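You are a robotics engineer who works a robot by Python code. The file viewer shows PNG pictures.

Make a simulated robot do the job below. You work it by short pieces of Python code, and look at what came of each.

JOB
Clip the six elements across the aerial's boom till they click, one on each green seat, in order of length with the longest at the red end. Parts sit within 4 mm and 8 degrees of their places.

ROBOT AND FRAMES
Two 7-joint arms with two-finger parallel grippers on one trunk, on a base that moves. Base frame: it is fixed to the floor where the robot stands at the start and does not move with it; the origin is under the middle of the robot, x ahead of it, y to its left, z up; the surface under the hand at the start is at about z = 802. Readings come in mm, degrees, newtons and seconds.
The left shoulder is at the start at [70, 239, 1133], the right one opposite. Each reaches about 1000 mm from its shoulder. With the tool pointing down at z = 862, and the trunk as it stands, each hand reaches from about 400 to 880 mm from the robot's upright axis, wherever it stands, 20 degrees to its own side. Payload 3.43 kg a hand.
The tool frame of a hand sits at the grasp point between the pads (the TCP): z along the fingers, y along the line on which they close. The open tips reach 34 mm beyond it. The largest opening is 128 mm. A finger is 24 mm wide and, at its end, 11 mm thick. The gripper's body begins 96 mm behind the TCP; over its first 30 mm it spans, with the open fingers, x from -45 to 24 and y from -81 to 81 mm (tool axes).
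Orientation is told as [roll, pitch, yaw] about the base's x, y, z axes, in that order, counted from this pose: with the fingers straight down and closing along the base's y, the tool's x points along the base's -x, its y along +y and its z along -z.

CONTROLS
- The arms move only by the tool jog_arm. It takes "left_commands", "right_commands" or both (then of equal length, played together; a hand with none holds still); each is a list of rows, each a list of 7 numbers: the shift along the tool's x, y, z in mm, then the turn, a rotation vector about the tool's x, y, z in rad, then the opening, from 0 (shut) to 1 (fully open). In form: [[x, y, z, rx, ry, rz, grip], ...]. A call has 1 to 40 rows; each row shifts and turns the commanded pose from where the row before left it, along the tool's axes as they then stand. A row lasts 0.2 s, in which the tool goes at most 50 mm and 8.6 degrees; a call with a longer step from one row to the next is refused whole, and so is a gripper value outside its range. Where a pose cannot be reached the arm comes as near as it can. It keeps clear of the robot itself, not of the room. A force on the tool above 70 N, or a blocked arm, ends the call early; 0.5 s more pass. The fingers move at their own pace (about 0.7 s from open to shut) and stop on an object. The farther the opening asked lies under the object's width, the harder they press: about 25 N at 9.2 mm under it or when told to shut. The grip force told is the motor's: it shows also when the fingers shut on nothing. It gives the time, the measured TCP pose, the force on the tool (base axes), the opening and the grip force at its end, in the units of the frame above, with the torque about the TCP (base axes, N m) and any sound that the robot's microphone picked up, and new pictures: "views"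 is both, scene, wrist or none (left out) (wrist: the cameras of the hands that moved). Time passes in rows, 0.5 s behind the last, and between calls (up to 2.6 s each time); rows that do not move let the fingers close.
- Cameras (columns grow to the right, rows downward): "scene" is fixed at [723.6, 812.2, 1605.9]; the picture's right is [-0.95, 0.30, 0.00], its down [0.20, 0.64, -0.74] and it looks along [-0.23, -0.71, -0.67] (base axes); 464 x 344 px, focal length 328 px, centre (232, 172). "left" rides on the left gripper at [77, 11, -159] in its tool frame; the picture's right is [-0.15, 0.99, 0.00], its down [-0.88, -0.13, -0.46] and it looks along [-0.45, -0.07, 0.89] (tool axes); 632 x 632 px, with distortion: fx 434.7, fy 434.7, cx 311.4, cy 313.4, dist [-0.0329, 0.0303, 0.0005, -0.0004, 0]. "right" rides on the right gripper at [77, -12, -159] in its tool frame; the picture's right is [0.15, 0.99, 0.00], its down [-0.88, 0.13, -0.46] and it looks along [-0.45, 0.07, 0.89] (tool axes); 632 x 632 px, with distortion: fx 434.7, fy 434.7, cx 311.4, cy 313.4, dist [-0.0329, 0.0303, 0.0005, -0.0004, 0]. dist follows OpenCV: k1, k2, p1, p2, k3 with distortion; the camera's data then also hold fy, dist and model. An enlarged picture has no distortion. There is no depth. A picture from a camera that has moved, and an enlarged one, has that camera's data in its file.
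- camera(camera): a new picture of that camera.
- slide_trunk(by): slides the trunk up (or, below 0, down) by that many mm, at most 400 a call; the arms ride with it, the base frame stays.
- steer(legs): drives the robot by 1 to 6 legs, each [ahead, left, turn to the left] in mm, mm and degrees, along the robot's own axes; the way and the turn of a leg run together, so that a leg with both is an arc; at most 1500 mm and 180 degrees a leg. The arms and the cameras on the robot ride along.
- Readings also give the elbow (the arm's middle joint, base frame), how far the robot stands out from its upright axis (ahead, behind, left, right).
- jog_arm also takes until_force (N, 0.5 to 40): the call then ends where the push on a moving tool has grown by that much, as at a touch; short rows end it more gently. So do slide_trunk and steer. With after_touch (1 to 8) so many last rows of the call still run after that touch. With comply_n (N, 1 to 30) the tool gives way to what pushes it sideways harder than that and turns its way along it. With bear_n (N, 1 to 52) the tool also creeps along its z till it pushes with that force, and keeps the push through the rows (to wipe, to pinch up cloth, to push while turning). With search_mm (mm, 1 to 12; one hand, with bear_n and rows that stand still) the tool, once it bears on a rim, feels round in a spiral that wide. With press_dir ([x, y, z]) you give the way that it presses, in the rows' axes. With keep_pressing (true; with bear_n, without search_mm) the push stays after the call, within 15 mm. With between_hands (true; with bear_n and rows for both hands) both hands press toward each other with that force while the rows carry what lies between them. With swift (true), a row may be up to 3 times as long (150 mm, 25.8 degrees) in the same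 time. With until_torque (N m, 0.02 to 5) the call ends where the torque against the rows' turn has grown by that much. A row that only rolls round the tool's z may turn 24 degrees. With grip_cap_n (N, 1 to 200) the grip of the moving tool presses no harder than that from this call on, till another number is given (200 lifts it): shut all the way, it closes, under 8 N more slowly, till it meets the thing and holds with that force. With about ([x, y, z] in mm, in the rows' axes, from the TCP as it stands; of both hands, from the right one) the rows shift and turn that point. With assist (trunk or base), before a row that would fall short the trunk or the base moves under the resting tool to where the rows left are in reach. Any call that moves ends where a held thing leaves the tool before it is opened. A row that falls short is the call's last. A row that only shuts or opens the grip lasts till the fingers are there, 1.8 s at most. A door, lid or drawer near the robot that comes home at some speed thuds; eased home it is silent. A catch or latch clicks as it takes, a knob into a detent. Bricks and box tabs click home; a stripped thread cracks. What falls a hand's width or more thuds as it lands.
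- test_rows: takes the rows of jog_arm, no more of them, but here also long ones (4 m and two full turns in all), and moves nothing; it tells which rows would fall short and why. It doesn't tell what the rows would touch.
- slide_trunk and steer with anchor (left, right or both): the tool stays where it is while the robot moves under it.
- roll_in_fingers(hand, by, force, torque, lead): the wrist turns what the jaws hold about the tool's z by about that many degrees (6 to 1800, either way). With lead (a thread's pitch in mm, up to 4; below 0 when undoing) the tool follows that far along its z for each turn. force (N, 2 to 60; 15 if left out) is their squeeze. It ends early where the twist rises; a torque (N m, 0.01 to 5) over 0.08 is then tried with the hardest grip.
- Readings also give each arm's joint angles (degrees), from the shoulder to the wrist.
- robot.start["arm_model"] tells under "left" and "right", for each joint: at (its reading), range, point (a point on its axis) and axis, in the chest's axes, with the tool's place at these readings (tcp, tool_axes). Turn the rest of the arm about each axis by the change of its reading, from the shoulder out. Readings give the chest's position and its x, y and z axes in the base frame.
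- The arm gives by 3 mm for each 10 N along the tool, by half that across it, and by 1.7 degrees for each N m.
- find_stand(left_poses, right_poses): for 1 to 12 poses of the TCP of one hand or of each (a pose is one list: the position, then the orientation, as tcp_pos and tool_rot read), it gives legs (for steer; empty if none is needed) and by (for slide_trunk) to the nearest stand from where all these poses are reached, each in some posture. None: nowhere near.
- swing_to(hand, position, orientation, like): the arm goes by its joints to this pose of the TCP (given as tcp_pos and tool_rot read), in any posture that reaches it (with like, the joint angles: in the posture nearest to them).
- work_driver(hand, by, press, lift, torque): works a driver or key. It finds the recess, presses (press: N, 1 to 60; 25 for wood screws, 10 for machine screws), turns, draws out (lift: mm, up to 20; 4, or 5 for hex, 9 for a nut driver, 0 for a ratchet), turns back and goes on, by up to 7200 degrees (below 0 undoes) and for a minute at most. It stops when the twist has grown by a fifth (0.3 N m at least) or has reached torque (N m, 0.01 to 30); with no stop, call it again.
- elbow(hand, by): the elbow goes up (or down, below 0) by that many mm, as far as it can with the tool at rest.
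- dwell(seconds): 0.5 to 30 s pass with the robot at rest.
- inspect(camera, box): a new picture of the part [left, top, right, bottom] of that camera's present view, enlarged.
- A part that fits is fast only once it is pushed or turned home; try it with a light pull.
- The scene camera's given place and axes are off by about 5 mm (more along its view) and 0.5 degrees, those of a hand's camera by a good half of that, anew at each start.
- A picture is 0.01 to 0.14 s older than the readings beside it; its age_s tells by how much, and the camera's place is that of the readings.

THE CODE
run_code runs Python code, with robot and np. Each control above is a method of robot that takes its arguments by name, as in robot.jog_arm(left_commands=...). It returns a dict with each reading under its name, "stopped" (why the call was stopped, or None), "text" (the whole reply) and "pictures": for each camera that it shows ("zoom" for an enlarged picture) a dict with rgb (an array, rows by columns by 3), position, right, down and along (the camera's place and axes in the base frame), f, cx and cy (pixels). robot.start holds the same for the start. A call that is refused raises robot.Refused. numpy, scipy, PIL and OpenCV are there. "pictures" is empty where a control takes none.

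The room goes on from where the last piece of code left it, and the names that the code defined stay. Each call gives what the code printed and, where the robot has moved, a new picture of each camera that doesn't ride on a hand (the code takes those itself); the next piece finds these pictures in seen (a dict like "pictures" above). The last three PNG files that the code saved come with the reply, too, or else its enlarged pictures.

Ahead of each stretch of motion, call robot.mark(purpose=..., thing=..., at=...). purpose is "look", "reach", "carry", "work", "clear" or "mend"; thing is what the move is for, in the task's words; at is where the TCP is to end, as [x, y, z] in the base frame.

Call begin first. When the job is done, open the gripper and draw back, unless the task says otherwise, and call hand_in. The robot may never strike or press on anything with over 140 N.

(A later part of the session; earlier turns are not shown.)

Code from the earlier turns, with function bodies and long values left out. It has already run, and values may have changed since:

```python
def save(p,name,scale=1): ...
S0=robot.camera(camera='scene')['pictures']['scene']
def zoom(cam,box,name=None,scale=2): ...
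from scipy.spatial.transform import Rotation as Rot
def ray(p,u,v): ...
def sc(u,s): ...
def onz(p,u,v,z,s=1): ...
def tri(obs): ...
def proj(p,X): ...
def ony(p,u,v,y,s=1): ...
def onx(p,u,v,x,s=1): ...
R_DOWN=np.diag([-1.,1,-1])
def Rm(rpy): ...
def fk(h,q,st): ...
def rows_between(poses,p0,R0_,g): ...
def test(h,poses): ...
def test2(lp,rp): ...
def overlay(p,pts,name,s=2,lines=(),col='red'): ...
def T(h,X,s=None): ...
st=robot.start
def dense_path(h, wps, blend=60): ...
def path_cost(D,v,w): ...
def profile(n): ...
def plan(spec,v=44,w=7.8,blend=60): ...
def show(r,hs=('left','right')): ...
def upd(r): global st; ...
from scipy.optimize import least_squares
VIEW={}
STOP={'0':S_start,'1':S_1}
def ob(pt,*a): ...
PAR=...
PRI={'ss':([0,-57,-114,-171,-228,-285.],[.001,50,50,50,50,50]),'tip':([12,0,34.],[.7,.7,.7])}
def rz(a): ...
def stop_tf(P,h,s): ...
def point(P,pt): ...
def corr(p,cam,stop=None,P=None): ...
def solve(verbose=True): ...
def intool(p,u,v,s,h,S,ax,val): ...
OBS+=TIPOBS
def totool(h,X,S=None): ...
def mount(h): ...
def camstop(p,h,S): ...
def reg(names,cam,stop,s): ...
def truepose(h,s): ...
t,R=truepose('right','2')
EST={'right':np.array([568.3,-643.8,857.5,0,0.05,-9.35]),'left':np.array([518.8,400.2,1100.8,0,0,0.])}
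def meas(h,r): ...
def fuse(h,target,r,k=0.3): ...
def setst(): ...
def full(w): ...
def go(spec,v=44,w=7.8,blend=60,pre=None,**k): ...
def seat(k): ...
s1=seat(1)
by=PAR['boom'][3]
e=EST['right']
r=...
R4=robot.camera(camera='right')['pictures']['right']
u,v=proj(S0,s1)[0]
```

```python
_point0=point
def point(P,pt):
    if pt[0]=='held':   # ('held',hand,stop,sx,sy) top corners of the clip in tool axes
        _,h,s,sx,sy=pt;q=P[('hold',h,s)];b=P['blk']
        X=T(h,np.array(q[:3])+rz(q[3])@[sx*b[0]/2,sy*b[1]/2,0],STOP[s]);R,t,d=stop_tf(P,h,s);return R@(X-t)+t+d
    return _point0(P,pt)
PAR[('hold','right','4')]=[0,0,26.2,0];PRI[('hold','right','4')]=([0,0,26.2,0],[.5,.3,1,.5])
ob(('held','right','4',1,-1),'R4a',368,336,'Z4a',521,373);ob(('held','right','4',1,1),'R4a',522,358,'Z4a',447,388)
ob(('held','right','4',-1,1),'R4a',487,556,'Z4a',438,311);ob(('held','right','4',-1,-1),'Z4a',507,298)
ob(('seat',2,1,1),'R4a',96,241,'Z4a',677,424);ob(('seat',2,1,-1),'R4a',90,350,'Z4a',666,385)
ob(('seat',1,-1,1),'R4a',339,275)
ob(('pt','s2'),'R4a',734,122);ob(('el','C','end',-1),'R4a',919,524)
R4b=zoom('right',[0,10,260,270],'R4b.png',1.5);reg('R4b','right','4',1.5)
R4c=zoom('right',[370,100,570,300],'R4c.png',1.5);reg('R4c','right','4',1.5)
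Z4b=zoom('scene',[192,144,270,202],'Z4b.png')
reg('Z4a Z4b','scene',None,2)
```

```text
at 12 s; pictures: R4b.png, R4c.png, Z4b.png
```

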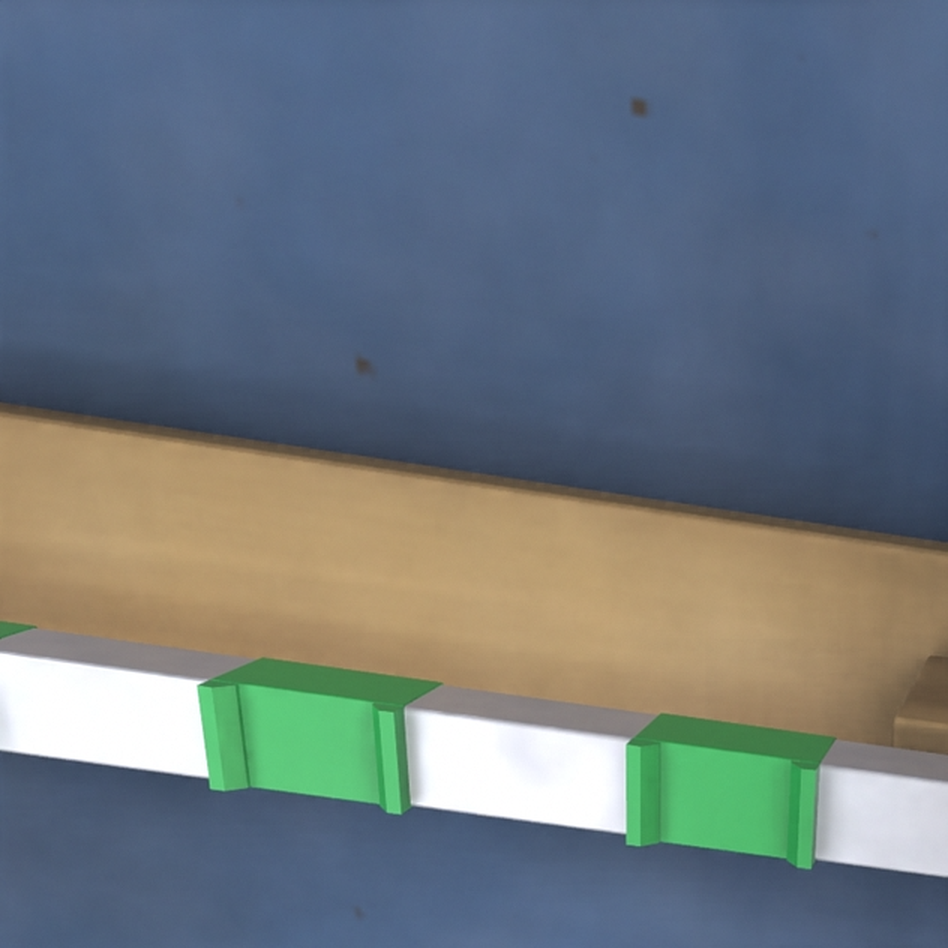

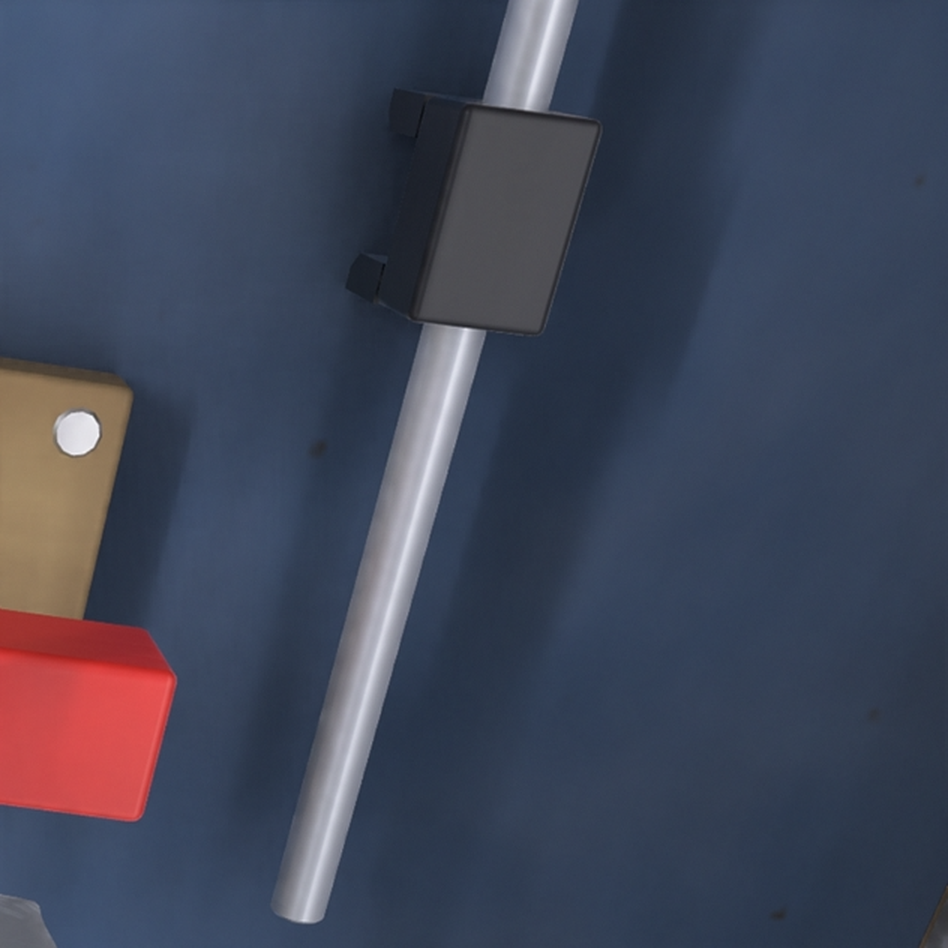

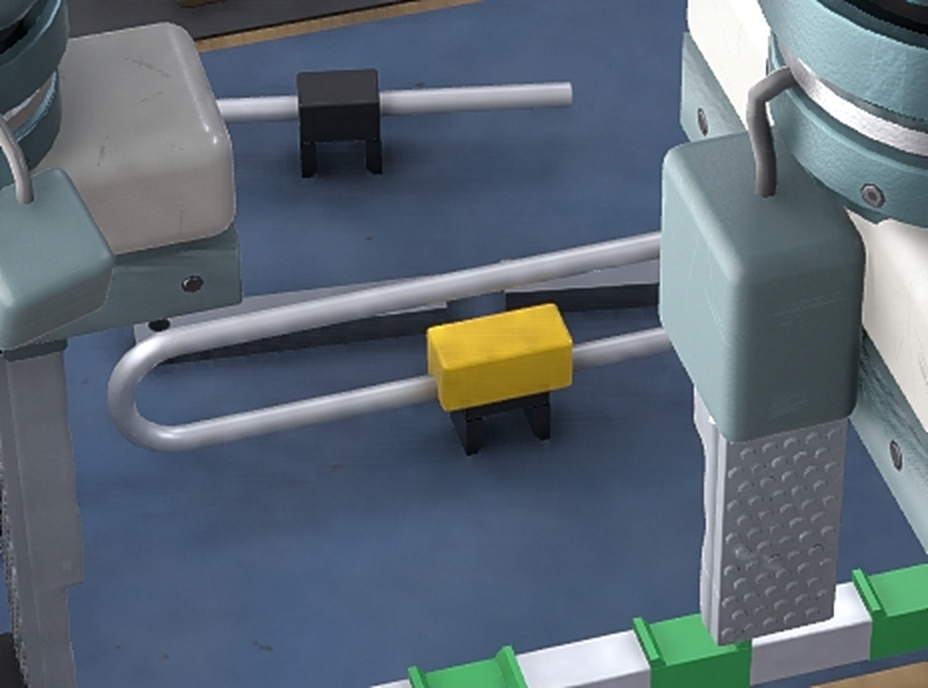

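```python
ob(('mat',3),'R4b',363,366);ob(('mat',4),'R4b',639,107)
for k,e,sd,u,v in[(3,-1,1,198,685),(3,-1,-1,210,790),(3,1,1,395,711),(3,1,-1,402,814),(2,-1,1,627,744),(2,-1,-1,626,845),(2,1,1,817,769),(2,1,-1,812,868)]: ob(('seat',k,e,sd),'R4b',u,v)
ob(('pt','s2'),'R4c',78,433);ob(('el','C','end',-1),'R4c',298,912)
ob(('el','C','top',1,1),'R4c',467,105);ob(('el','C','top',1,-1),'R4c',603,121);ob(('el','C','top',-1,-1),'R4c',543,336);ob(('el','C','top',-1,1),'R4c',412,322)
solve()
def offs(h,s,k):
    t,R=truepose(h,s);q=PAR[('hold',h,s)];c=t+R@q[:3];f=t+R@(q[:3]+[0,0,30])
    print('tcp',t,'clip top',c,'feet',f,'seat',seat(k),'seat-feet',seat(k)-f);return seat(k)-f
d=offs('right','4',1);print(EST)
```

```text
rms px 1.1395519685348952
  big (('seat', 4, -1, -1), 'Ld', 399, 7) [-4.18  0.44]
  big (('held', 'right', '4', -1, 1), 'Z4a', 438, 311) [-6.42  1.13]
  big (('held', 'right', '4', -1, -1), 'Z4a', 507, 298) [-4.38 -0.28]
  big (('seat', 2, 1, 1), 'Z4a', 677, 424) [2.7  3.31]
zt [801.13] +- [0.85]
boom [645.07 159.77 879.68  -1.54  27.11  15.  ] +- [0.54 0.47 0.82 0.06 0.08 0.08]
ss [   0.    -59.85 -119.85 -179.95 -239.92 -300.17] +- [0.   0.14 0.21 0.28 0.39 0.49]
blk [25.48 17.5  29.76 22.52] +- [0.08 0.08 0.26 0.28]
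tip [11.66  0.79 33.81] +- [0.06 0.1  0.59]
A [ 473.21 -138.57  -13.67  149.23] +- [0.48 0.48 0.13 0.31]
B [720.   -24.61  -2.02 124.79] +- [0.55 0.48 0.13 0.36]
C [738.98 216.37  89.91 198.91] +- [0.64 0.53 0.1  0.4 ]
E [495.04 424.75  74.86 175.03] +- [0.61 0.68 0.13 0.52]
F [ 567.57 -644.03   -9.45  269.1 ] +- [0.64 0.56 0.14 0.85]
camscene [-0.38 -0.01  3.4   0.23 -0.27  0.47] +- [1.14 1.   1.43 0.04 0.05 0.05]
camleft [-2.94  1.51  1.28 -0.05 -0.29  0.16] +- [0.39 0.42 0.59 0.09 0.1  0.05]
camright [ 0.51  1.93 -0.95 -0.44  0.09  0.17] +- [0.33 0.5  0.64 0.11 0.09 0.06]
('stop', 'left', '0') [-0.52  0.19  0.1   0.02 -0.01  0.08] +- [0.49 0.51 0.47 0.07 0.07 0.06]
('stop', 'right', '0') [ 0.33 -0.09  1.49  0.01 -0.05  0.03] +- [0.57 0.57 0.71 0.07 0.08 0.06]
('stop', 'left', '1') [-0.64 -0.59  0.16 -0.06 -0.   -0.07] +- [0.61 0.64 0.55 0.08 0.07 0.06]
('stop', 'right', '1') [-1.21  0.32  0.06  0.01  0.05 -0.02] +- [0.61 0.55 0.63 0.08 0.08 0.07]
('stop', 'right', '2') [ 1.09  0.03 -1.2  -0.   -0.   -0.01] +- [0.65 0.56 0.75 0.08 0.08 0.08]
('stop', 'right', '4') [ 0.99  0.18 -0.42 -0.   -0.05 -0.05] +- [0.54 0.51 0.47 0.07 0.08 0.06]
('hold', 'right', '4') [-0.08 -0.31 26.65  0.41] +- [0.25 0.12 0.69 0.33]
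tcp [645.14 159.   943.08] clip top [644.88 159.   916.43] feet [644.93 159.09 886.43] seat [645.07 159.77 879.68] seat-feet [ 0.13  0.69 -6.75]
{'right': array([645.93, 159.37, 942.27,   0.  ,   0.  , -91.67]), 'left': array([ 518.8,  400.2, 1100.8,    0. ,    0. ,    0. ])}
at 12 s; pictures: none, as the robot has not moved
```

```python
def press(h,dxy,steps,f):
    setst();R=Rm(EST[h][3:]);rows=[]
    for i,s in enumerate(steps):
        d=np.array([dxy[0],dxy[1],-s]) if i==0 else np.array([0,0,-s])
        rows.append([float(x) for x in R.T@d]+[0,0,0,0])
    r=upd(robot.jog_arm(**{h+'_commands':rows},until_force=f));show(r,[h])
    print([l for l in r['text'].split('\n') if not l.startswith(('left','right','chest','stands','robot x','trunk','clock'))])
    fuse(h,EST[h]+[dxy[0],dxy[1],-sum(steps),0,0,0],r);setst();return r
s1=seat(1)
robot.mark(purpose='work',thing='longest element',at=[s1[0],s1[1],916])
r=press('right',d[:2],[4,5,5,4,3,2,2,2]+[1.5]*6,22)
R5a=zoom('right',[200,160,440,400],'R5a.png',1.5)
u,v=proj(S0,s1)[0]
Z5a=zoom('scene',[u-30,v-24,u+30,v+20],'Z5a.png')
```

```text
stopped: stopped in row 14 (right hand): the force on the tool changed by as much as was asked; the commanded pose now lies on the row's line, as far along as the tool got clock 16.1 {'heard': 'snap'}
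right [646.9, 159.7, 919.1] [-0.1, 0.0, -91.8] F [-2.9, -0.4, 1.5] T [0.01, 0.0, -0.03] open 16.8 25.3 q [92.5, -8.5, -89.8, 60.0, -87.8, 90.9, -19.8]
['heard: snap', "stopped in row 14 (right hand): the force on the tool changed by as much as was asked; the commanded pose now lies on the row's line, as far along as the tool got"]
at 16 s; pictures: scene, R5a.png, Z5a.png
```

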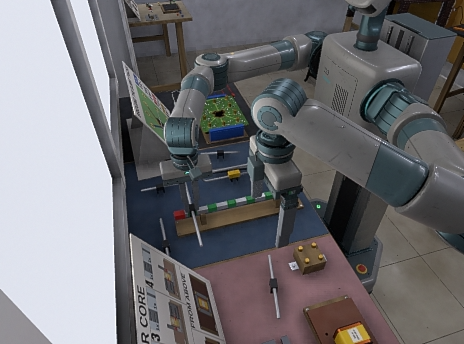

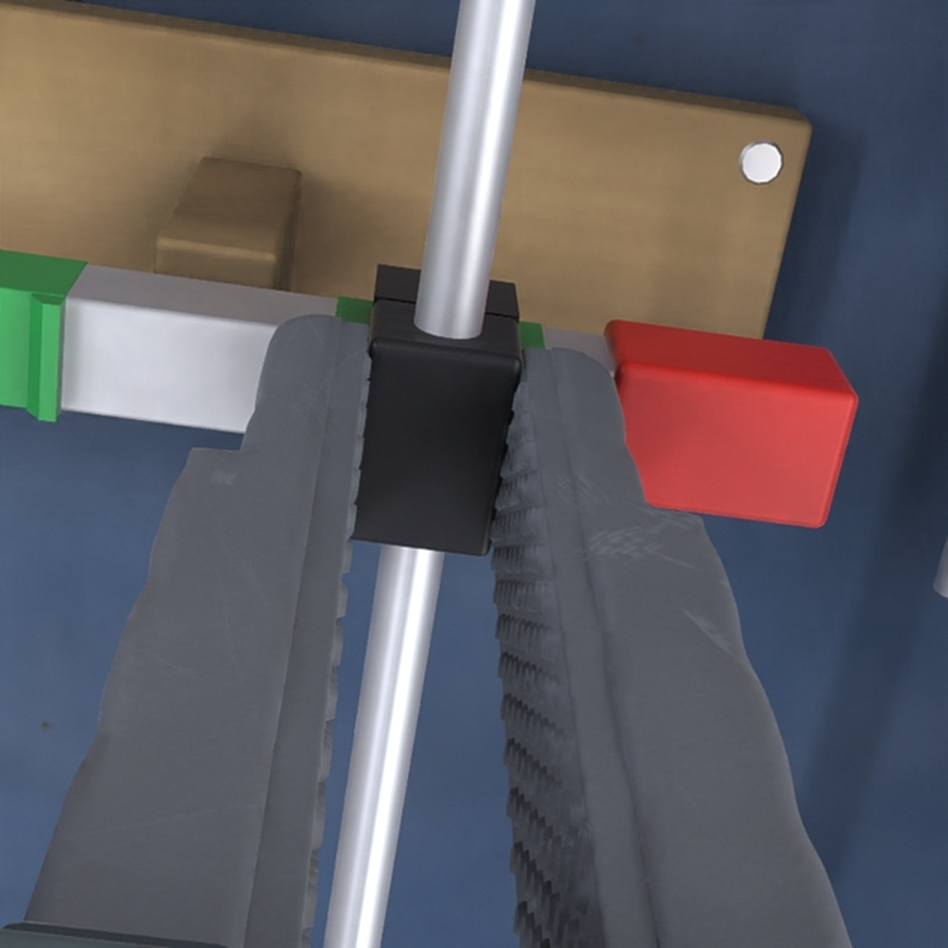

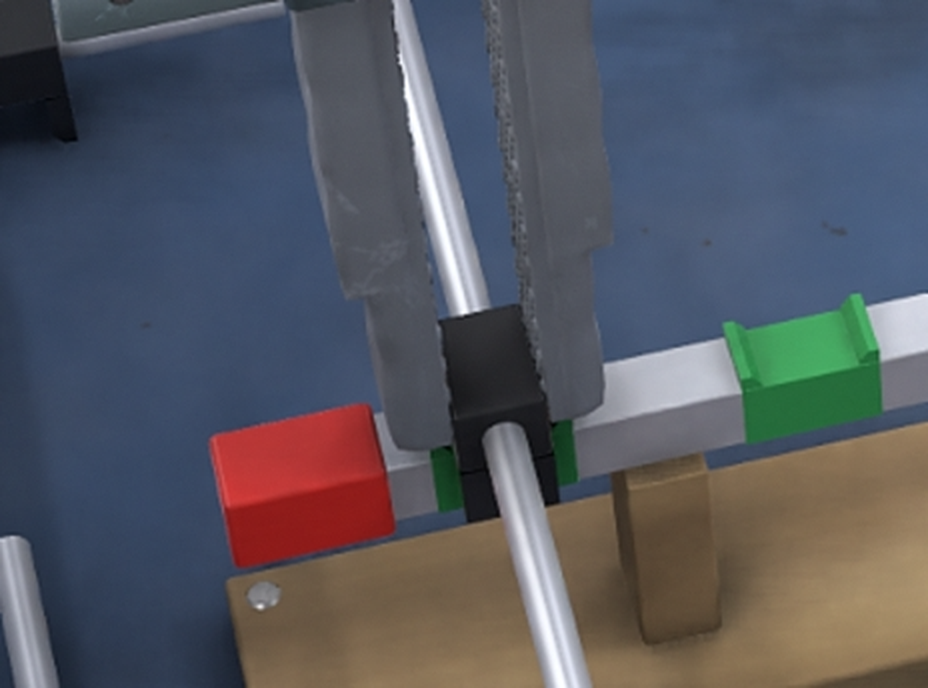

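```python
def pull(h,f=6):
    z0=EST[h][2]
    r=upd(robot.jog_arm(**{h+'_commands':[[0,0,-1.3,0,0,0,0]]*3},until_force=f));show(r,[h])
    m=meas(h,r);EST[h]=EST[h]+0.5*(m-EST[h]);setst();return r
print(camstop(R5a,'right',st)['right_tcp_pos'])
robot.mark(purpose='work',thing='longest element',at=[s1[0],s1[1],919])
r=pull('right')
R5b=zoom('right',[200,160,440,400],'R5b.png',1.5)
print(camstop(R5b,'right',st)['right_tcp_pos'])
def C(n):
    p,cam,stop,s=VIEW[n];return corr(p,cam,stop)
print('yellow +y top corners',tri([(C('La'),768,342,1.5),(C('Ra'),809,540,1.5),(C('Zc'),463,418,2)]),tri([(C('La'),728,131,1.5),(C('Ra'),882,391,1.5),(C('Zc'),595,391,2)]))
print('yellow -y top corners',tri([(C('Ra'),743,531,1.5),(C('Zc'),450,376,2)]),tri([(C('Ra'),815,375,1.5),(C('Zc'),581,350,2)]))
print('yellow +y bottom',tri([(C('La'),784,340,1.5),(C('Zc'),468,459,2)]),tri([(C('La'),746,139,1.5),(C('Zc'),596,432,2)]))
print('feet +y',tri([(C('La'),793,308,1.5),(C('Zc'),491,503,2)]),tri([(C('La'),770,181,1.5),(C('Zc'),574,486,2)]))
print('feet -y',onz(C('Ra'),675,451,801.1,1.5),onz(C('Ra'),718,359,801.1,1.5))
print('loop far end',tri([(C('La'),815,789,1.5),(C('Zc'),132,443,2)]))
```

```text
[np.float64(643.7709657970134), np.float64(158.7199506677461), np.float64(918.6364287237483)]
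stopped: None clock 16.9 {}
right [646.9, 159.7, 919.1] [-0.1, 0.0, -91.8] F [-1.7, 0.9, -5.1] T [0.04, 0.02, -0.01] open 16.8 24.9 q [92.5, -8.3, -89.8, 60.5, -87.8, 90.8, -19.5]
[np.float64(643.7535559161196), np.float64(158.6737035250341), np.float64(918.6019149482082)]
yellow +y top corners (array([483.9,   7.1, 838.1]), [0.7, 1.1, 0.8]) (array([444.1,   8. , 837.6]), [0.2, 0.3, 0.1])
yellow -y top corners (array([483. , -10.3, 838.9]), [0.1, 0.1]) (array([442.4, -10. , 838. ]), [0.1, 0.1])
yellow +y bottom (array([483.3,   6.8, 820.7]), [0.2, 0.2]) (array([444. ,   8.3, 821.4]), [0.1, 0.1])
feet +y (array([476.3,   6.8, 800.7]), [0.1, 0.1]) (array([450.4,   7.8, 800.9]), [0.1, 0.1])
feet -y [475.78 -10.25 801.1 ] [450.05  -9.68 801.1 ]
loop far end (array([580.3,  -5.1, 845. ]), [0.1, 0.1])
at 17 s; pictures: scene, R5b.png
```

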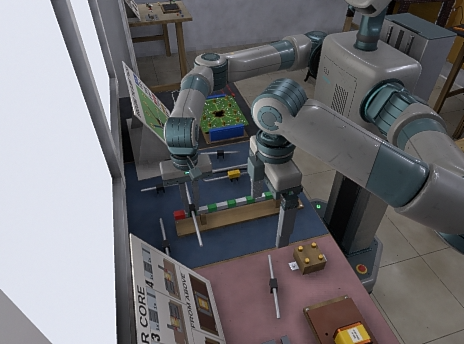

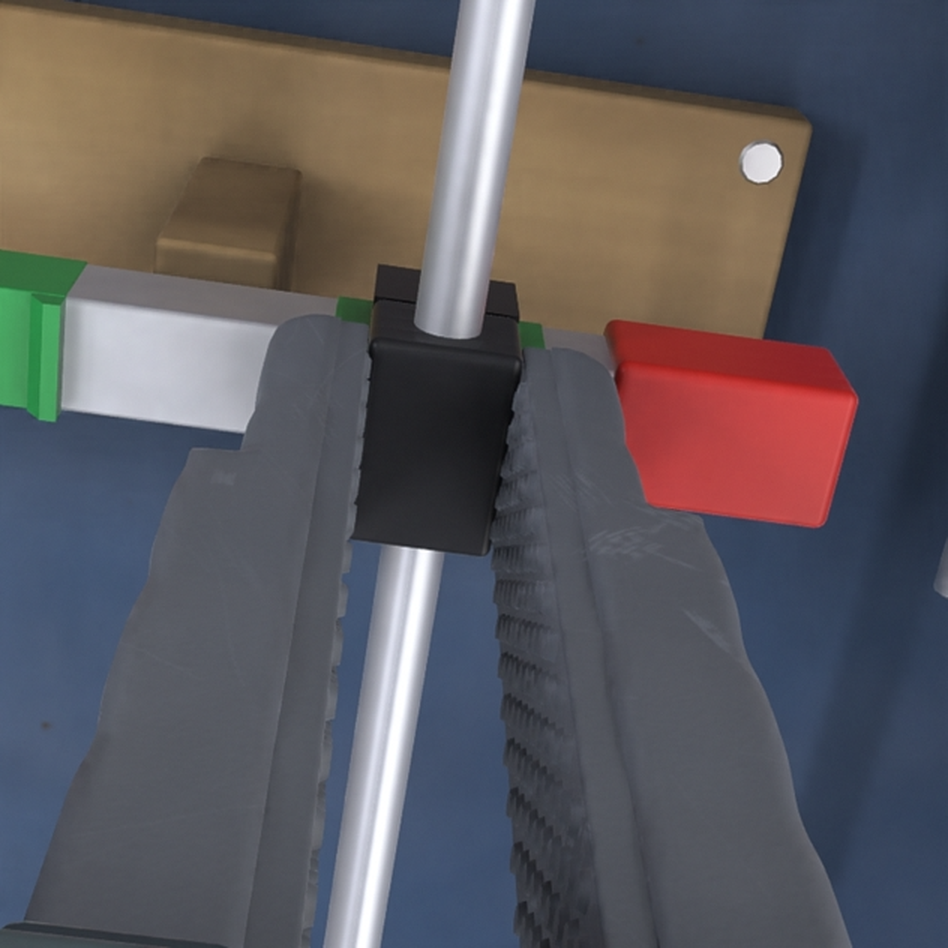

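```python
EST['right']=np.array([645.3,159.5,921.3,0,0,-91.7])
G=0.3
robot.mark(purpose='clear',thing='longest element',at=[645,160,921])
r=upd(robot.jog_arm(right_commands=[[0,0,0,0,0,0,G]]));show(r,['right']);fuse('right',EST['right'],r)
D=[463.3,-1.3,858,-1.6]
robot.mark(purpose='reach',thing='folded element, second longest',at=D[:3])
e=EST['right']
r=go({'right':([[e[0],e[1],975,e[5]],[D[0],D[1],965,D[3]],D],G)},blend=[30,45])
R6a=zoom('right',[200,160,440,400],'R6a.png',1.5)
u,v=proj(S0,s1)[0]
Z6a=zoom('scene',[u-30,v-24,u+30,v+20],'Z6a.png')
u,v=proj(S0,[463,-1,830])[0]
Z6b=zoom('scene',[u-39,v-30,u+39,v+28],'Z6b.png')
reg('R6a','right','6',1.5);reg('Z6a Z6b','scene',None,2);print(STOP['6']['right_tcp_pos'])
```

```text
stopped: None clock 18.6 {}
right [646.8, 159.9, 918.9] [0.0, 0.0, -91.8] F [-0.3, 1.1, 0.0] T [0.02, 0.0, 0.02] open 37.8 0.1 q [92.5, -8.4, -89.8, 60.3, -87.9, 90.8, -19.6]
stopped: None clock 22.3 {}
right [463.3, -0.7, 857.6] [0.1, -0.2, -1.4] F [0.1, -0.7, -0.8] T [0.0, -0.02, 0.01] open 37.8 0.0 q [84.6, 17.9, -89.8, 118.1, -95.6, 91.1, -78.5]
[np.float64(461.8854804923562), np.float64(-2.2995131326016036), np.float64(857.5083962636209)]
at 22 s; pictures: scene, R6a.png, Z6a.png, Z6b.png
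```

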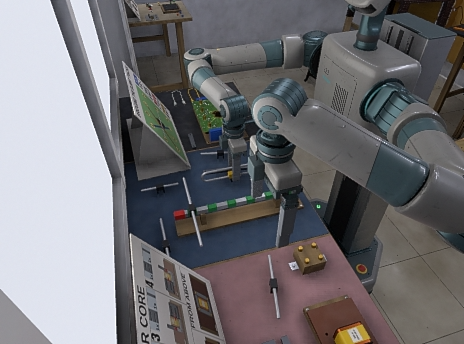

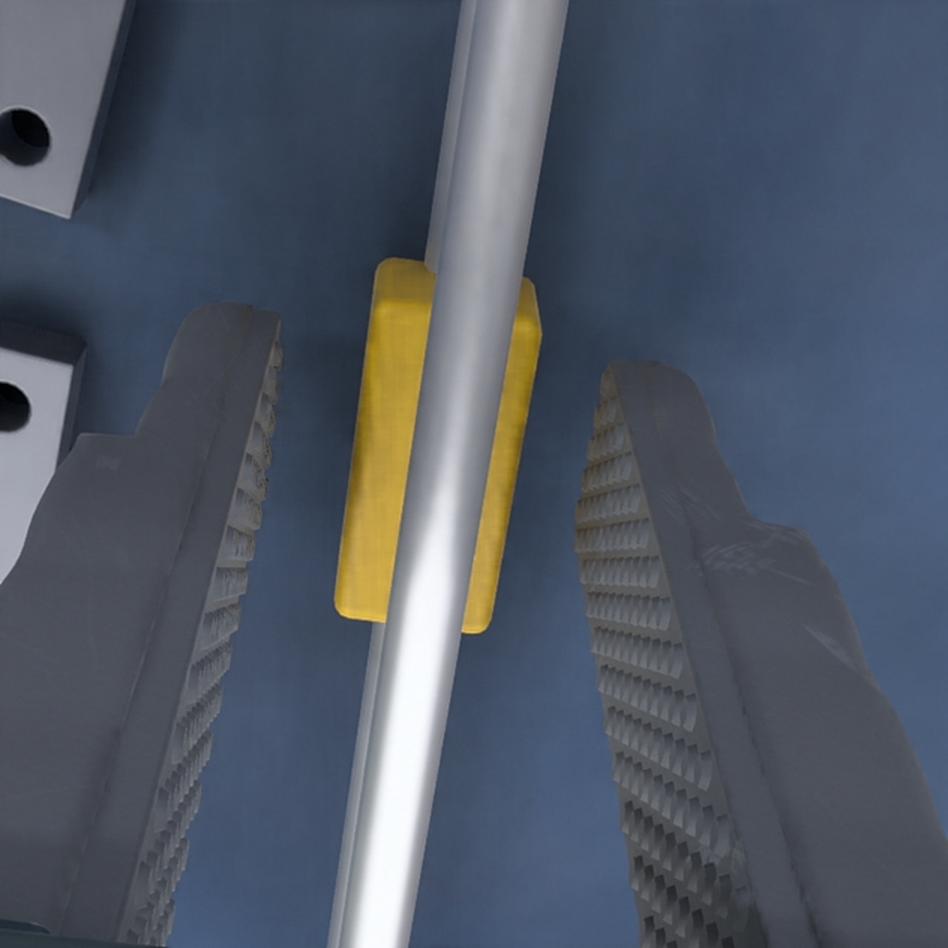

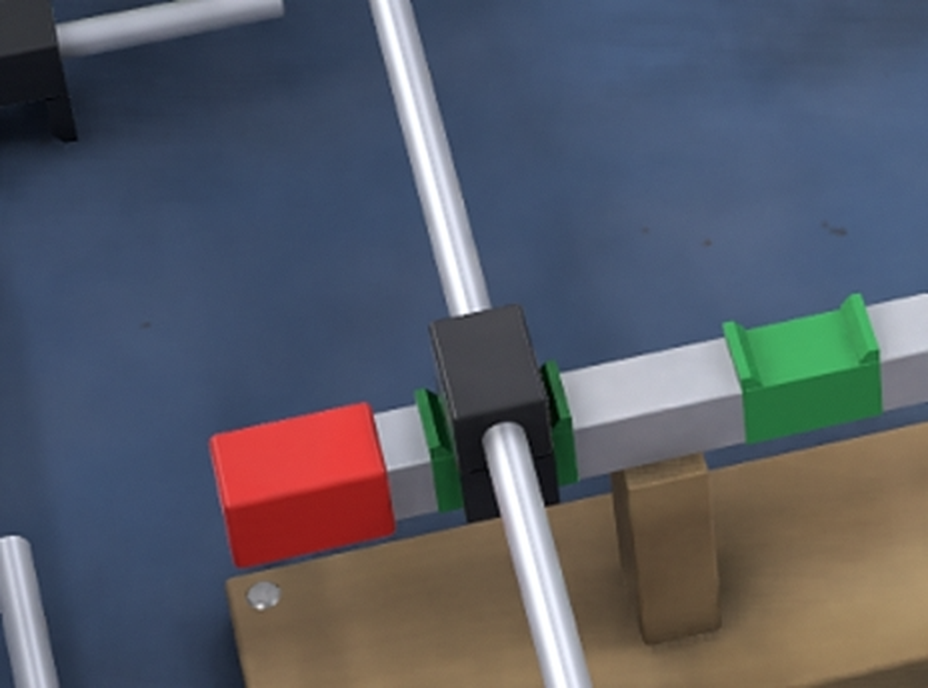

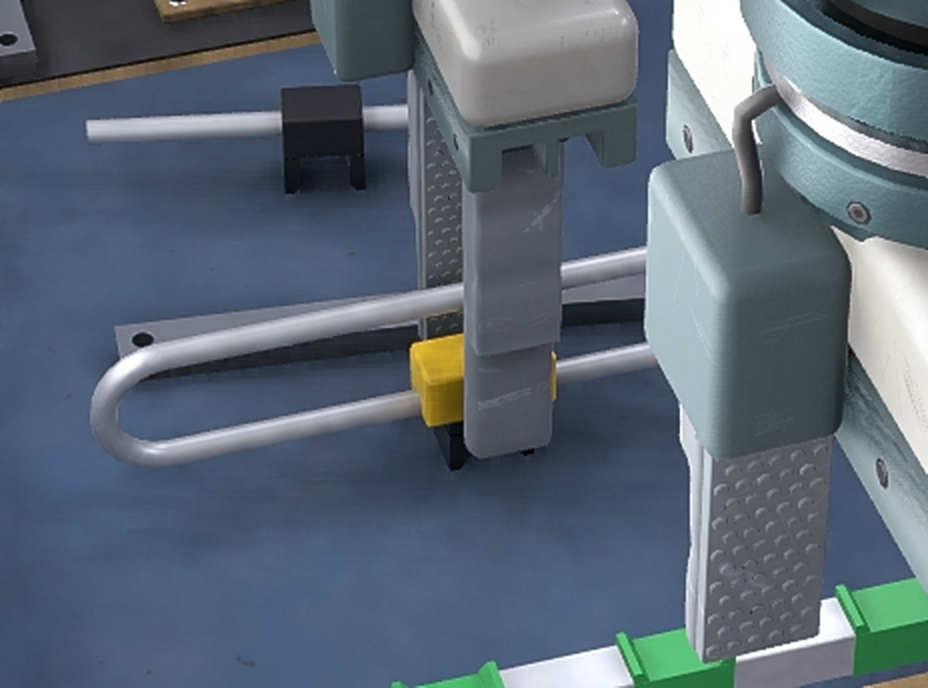

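```python
cs=[(429,322),(521,304),(544,396),(449,415)]
print('F top',ony(C('Z6a'),*np.mean(cs,0),s1[1],2),onz(C('Z6a'),*np.mean(cs,0),890,2))
def corners_tool(n,cs,z):
    p,cam,stop,s=VIEW[n];X=np.array([intool(corr(p,cam),u,v,s,cam,STOP[stop],2,z) for u,v in cs]);print(X,'centre',X.mean(0));return X
X=corners_tool('R6a',[(372,304),(543,328),(488,636),(333,614)],19.8)
X=corners_tool('R2a',[(353,305),(571,336),(521,616),(316,588)],26.8)
X=corners_tool('R6a',[(523,0),(374,947)],-3)
```

```text
F top [645.36 159.77 891.89] [645.16 158.05 890.  ]
[[ 18.65  -9.37  19.8 ]
 [ 18.66   9.59  19.8 ]
 [-20.3    9.7   19.8 ]
 [-20.    -9.12  19.8 ]] centre [-0.75  0.2  19.8 ]
[[ 12.68  -9.21  26.8 ]
 [ 12.63   8.69  26.8 ]
 [-12.98   8.66  26.8 ]
 [-12.87  -9.16  26.8 ]] centre [-0.14 -0.26 26.8 ]
[[ 55.22   0.08  -3.  ]
 [-50.73   0.49  -3.  ]] centre [ 2.24  0.29 -3.  ]
at 22 s; pictures: none, as the robot has not moved
```

```python
def shut(h,d=(0,0,0)):
    rows=[[0,0,0,0,0,0,0]] if not any(d) else [[*map(float,d),0,0,0,0.2],[0,0,0,0,0,0,0]]
    r=upd(robot.jog_arm(**{h+'_commands':rows}));show(r,[h]);fuse(h,EST[h]+np.r_[Rm(EST[h][3:])@np.array(d,float),0,0,0],r,0.1);setst()
    assert 14<r[h+'_opening']<20,'grip'
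    return r
r=shut('right')
s2=seat(2);by=PAR['boom'][3];t=s2+[0,0.75,0]
robot.mark(purpose='carry',thing='folded element, second longest',at=[t[0],t[1],942])
e=EST['right']
r=go({'right':([[e[0],e[1],980,e[5]],[t[0],t[1],980,by-90],[t[0],t[1],942,by-90]],0)},blend=[45,25])
R7a=zoom('right',[200,160,440,400],'R7a.png',1.5)
R7b=zoom('right',[110,100,490,400],'R7b.png',1.5)
u,v=proj(S0,s2)[0]
Z7a=zoom('scene',[u-39,v-36,u+39,v+22],'Z7a.png')
reg('R7a R7b','right','7',1.5);reg('Z7a','scene',None,2)
```

```text
stopped: None clock 22.8 {}
right [463.1, -0.6, 857.4] [0.0, -0.1, -1.4] F [0.4, 0.2, -0.7] T [-0.01, -0.02, -0.02] open 17.9 24.8 q [84.6, 17.9, -89.8, 118.1, -95.6, 91.2, -78.4]
stopped: None clock 26.6 {}
right [585.7, 160.9, 943.1] [0.0, 0.1, -91.4] F [0.2, 0.6, -1.4] T [-0.01, -0.01, -0.01] open 17.9 25.1 q [94.7, -5.4, -88.9, 74.8, -85.8, 91.6, -8.2]
at 27 s; pictures: scene, R7a.png, R7b.png, Z7a.png
```

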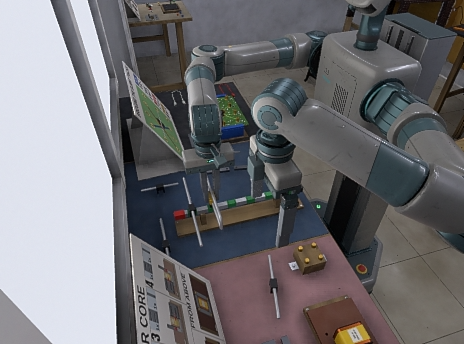

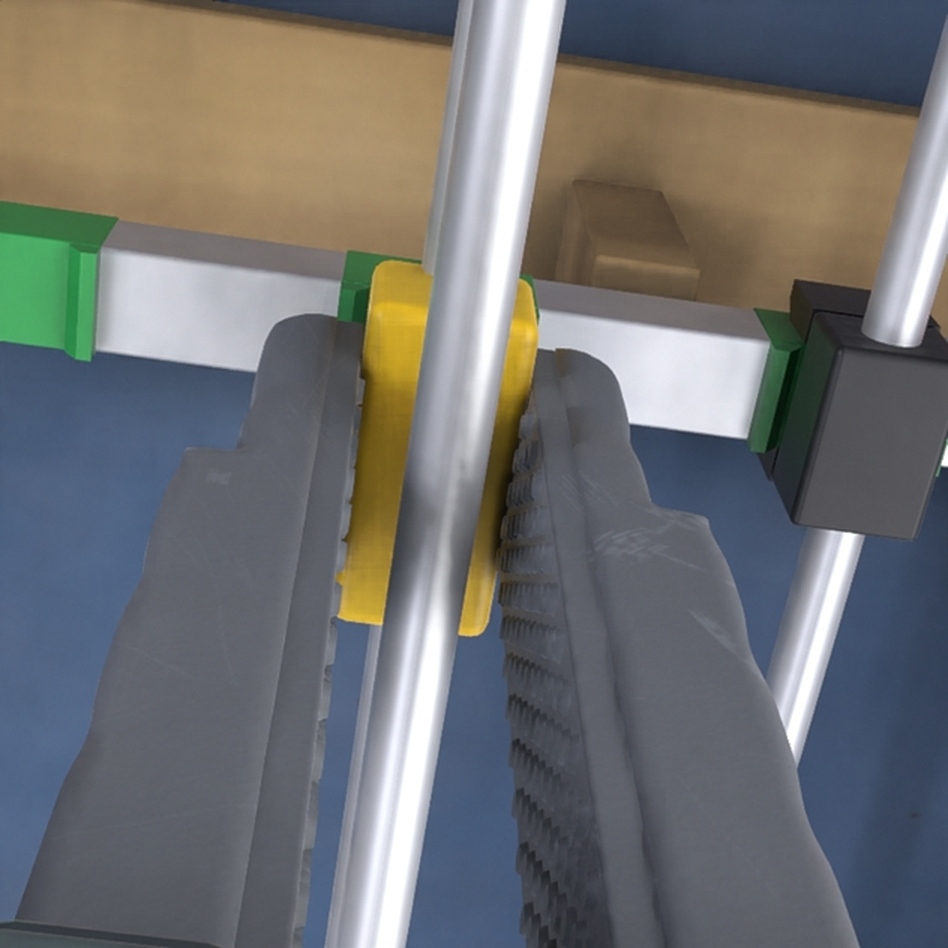

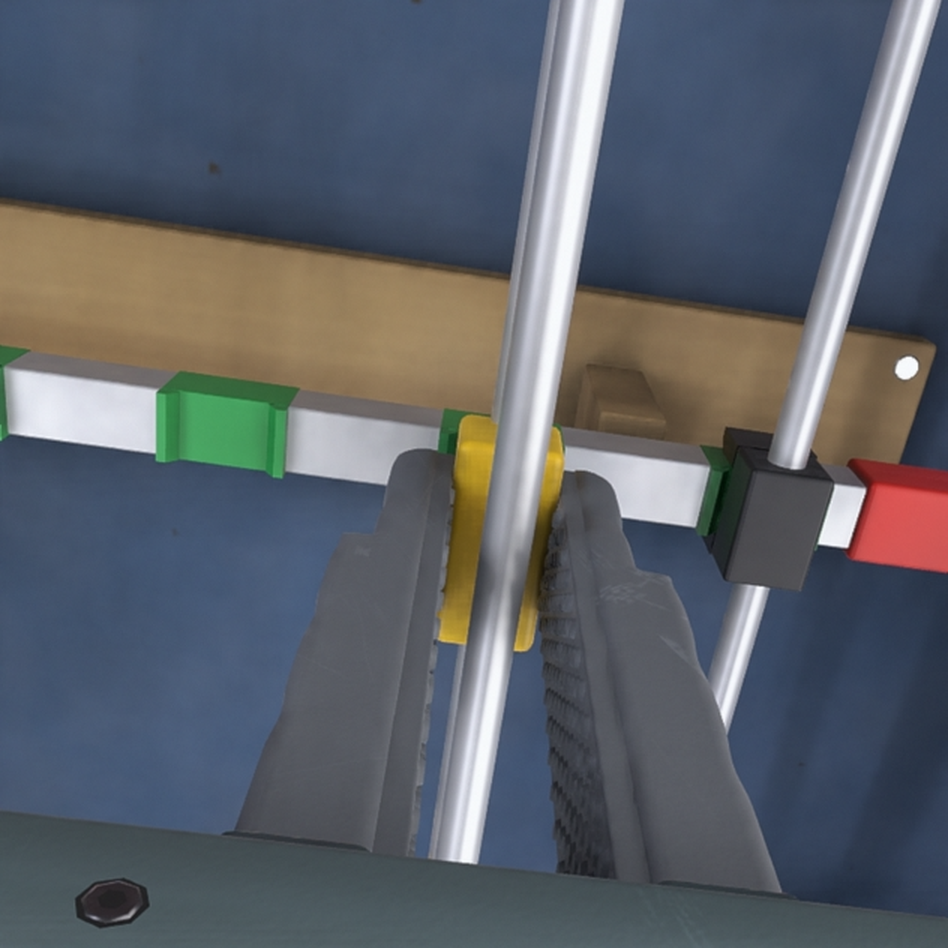

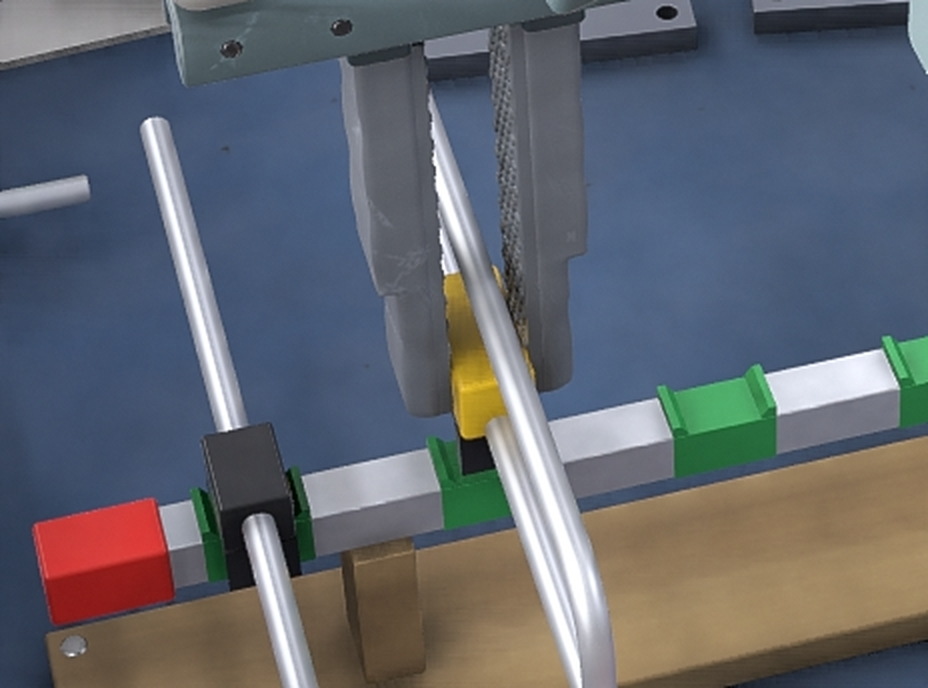

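```python
def locate(h,s,obs):
    k=('stop',h,s)
    def res(x):
        P={**PAR,k:x};o=[]
        for pt,vn,u,v in obs:
            p,cam,stop,sc_=VIEW[vn];o+=list(((proj(corr(p,cam,stop,P),point(P,pt))[0]+.5)*sc_-.5-[u,v])/1.3)
        return np.r_[o,x/np.array([1.2]*3+[.1]*3)]
    so=least_squares(res,np.zeros(6),loss='soft_l1',f_scale=2);PAR[k]=so.x;print('shift',so.x,'res',so.fun[:-6]*1.3)
    OBS.extend(obs)
locate('right','7',[(('seat',3,1,1),'R7a',97,253),(('seat',3,1,-1),'R7a',91,361),(('seat',3,-1,1),'R7b',156,392),(('seat',3,-1,-1),'R7b',157,461),(('seat',1,-1,-1),'R7a',751,450),(('pt','s2'),'R7b',906,368),(('mat',3),'R7b',214,169)])
X=corners_tool('R7a',[(369,306),(540,330),(486,638),(331,616)],19.5)
PAR[('hold','right','7')]=np.r_[X.mean(0)[:2],26.5,0];PRI[('hold','right','7')]=(PAR[('hold','right','7')].copy(),[.1]*4)
d=offs('right','7',2)
print('F top',tri([(C('R7a'),793,524,1.5),(C('Z6a'),521,304,2)]),tri([(C('R7a'),916,540,1.5),(C('Z6a'),429,322,2)]),tri([(C('R7a'),836,345,1.5),(C('Z6a'),544,396,2)]))
assert np.abs(d[:2]).max()<2
robot.mark(purpose='work',thing='folded element, second longest',at=[s2[0],s2[1],918])
r=press('right',d[:2],[4,5,5,4,3,2,2,2]+[1.5]*7,22)
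if r.get('heard'): r=pull('right')
u,v=proj(S0,s2)[0]
Z8a=zoom('scene',[u-30,v-24,u+30,v+20],'Z8a.png')
R8a=zoom('right',[200,160,440,400],'R8a.png',1.5)
```

```text
shift [ 1.44  0.5   0.26  0.03 -0.04 -0.03] res [-0.24  0.8  -0.09 -0.95  0.7   0.46 -0.21 -0.57 -0.09  0.54  0.46 -0.31  0.17 -0.44]
[[ 18.48  -9.67  19.5 ]
 [ 18.49   9.27  19.5 ]
 [-20.44   9.47  19.5 ]
 [-20.15  -9.33  19.5 ]] centre [-0.91 -0.07 19.5 ]
tcp [585.05 162.19 942.38] clip top [584.94 161.36 915.87] feet [584.92 161.44 885.87] seat [585.24 161.39 879.68] seat-feet [ 0.31 -0.06 -6.19]
F top (array([636.1, 147.5, 891.5]), [0.3, 0.3]) (array([653.5, 147. , 891.7]), [0.0, 0.0]) (array([636.7, 172.8, 892.1]), [0.5, 0.5])
stopped: stopped in row 15 (right hand): the force on the tool changed by as much as was asked; the commanded pose now lies on the row's line, as far along as the tool got clock 30.0 {'heard': 'snap'}
right [585.3, 162.3, 919.7] [0.2, 0.4, -91.5] F [-2.4, -2.3, 0.1] T [0.06, -0.01, 0.0] open 17.9 24.7 q [93.0, -5.2, -90.1, 75.3, -87.3, 90.0, -8.1]
['heard: snap', "stopped in row 15 (right hand): the force on the tool changed by as much as was asked; the commanded pose now lies on the row's line, as far along as the tool got"]
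stopped: stopped in row 3 (right hand): the force on the tool changed by as much as was asked; the commanded pose now lies on the row's line, as far along as the tool got clock 31.4 {}
right [585.3, 162.3, 919.8] [0.2, 0.4, -91.5] F [2.2, 0.4, -1.0] T [0.09, 0.04, 0.05] open 17.9 25.1 q [93.0, -5.1, -90.1, 75.5, -87.4, 89.9, -8.0]
at 31 s; pictures: scene, Z8a.png, R8a.png
```

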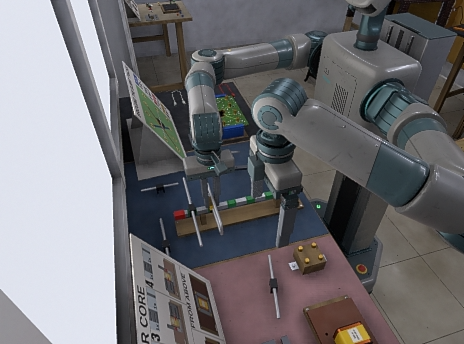

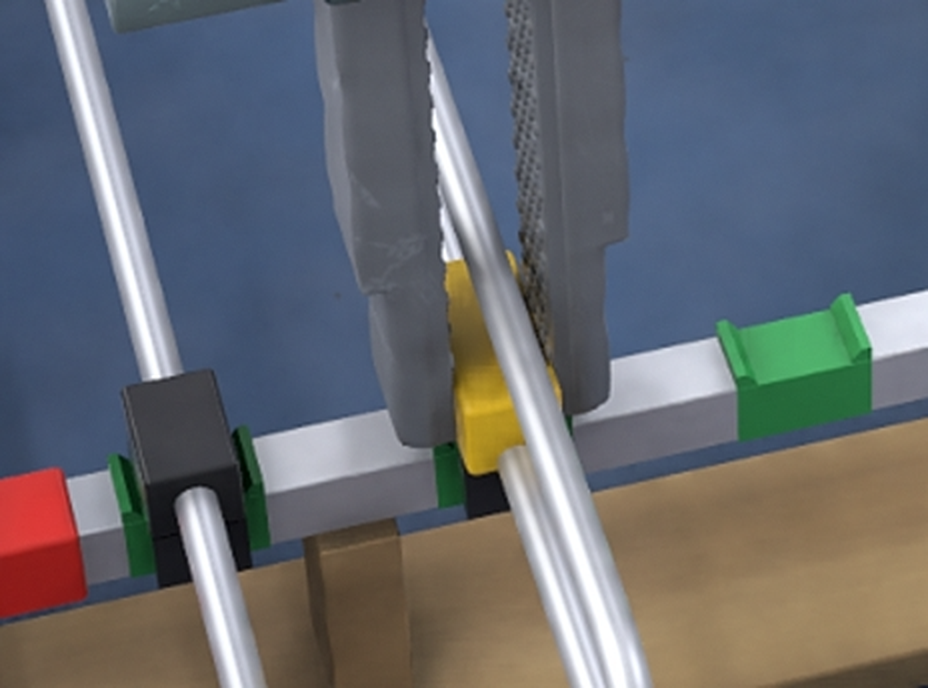

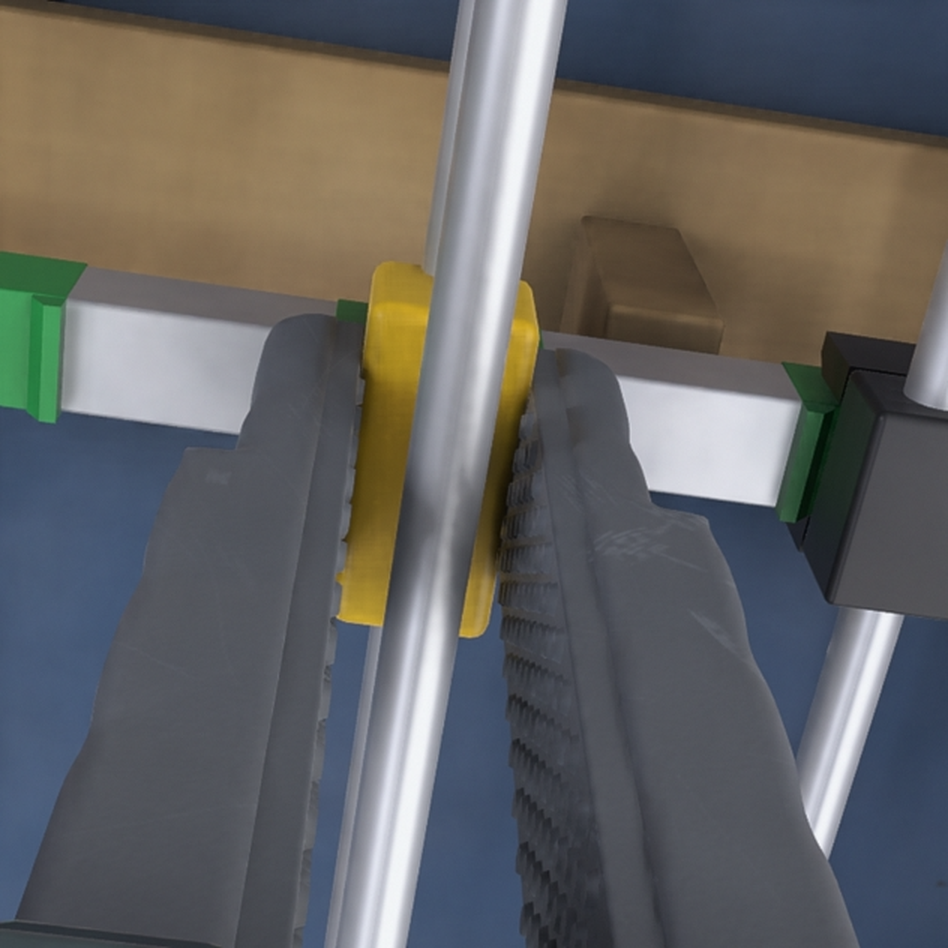

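```python
R8=robot.camera(camera='right')['pictures']['right'];save(R8,'R8.png',1.5)
Z8w=zoom('scene',[0,60,300,283],'Z8w.png');reg('Z8w','scene',None,2)
print('table edge',onz(C('R4'),765,640,801,1.5),onz(C('R4'),947,235,801,1.5),onz(C('Le'),0,858,801,1.5),onz(C('Le'),520,812,801,1.5),onz(C('L0'),150,406,801))
print('scene edge',onz(C('Zj'),243,0,801,2),onz(C('Zj'),290,600,801,2),onz(C('Zi'),330,600,801,2),onz(C('Zi'),305,246,801,2))
print('floor pts',onz(C('R1'),277,288,0,1.5),onz(C('R1'),0,292,0,1.5),onz(C('R1'),150,293,0,1.5))
ls=[[[x,-700,801],[x,500,801]] for x in(800,850)]
overlay(C('Z8w'),[],'Z8w2.png',2,ls)
```

```text
table edge [850.47 -17.06 801.  ] [854.99 220.31 801.  ] [850.84 152.99 801.  ] [857.35 317.24 801.  ] [ 843.16 -183.67  801.  ]
scene edge [838.53  23.82 801.  ] [846.67 413.93 801.  ] [ 832.63 -200.01  801.  ] [ 818.44 -740.81  801.  ]
floor pts [ 717.04 -963.69    0.  ] [  715.1  -1448.08     0.  ] [  721.33 -1186.91     0.  ]
at 31 s; pictures: R8.png, Z8w.png, Z8w2.png
```

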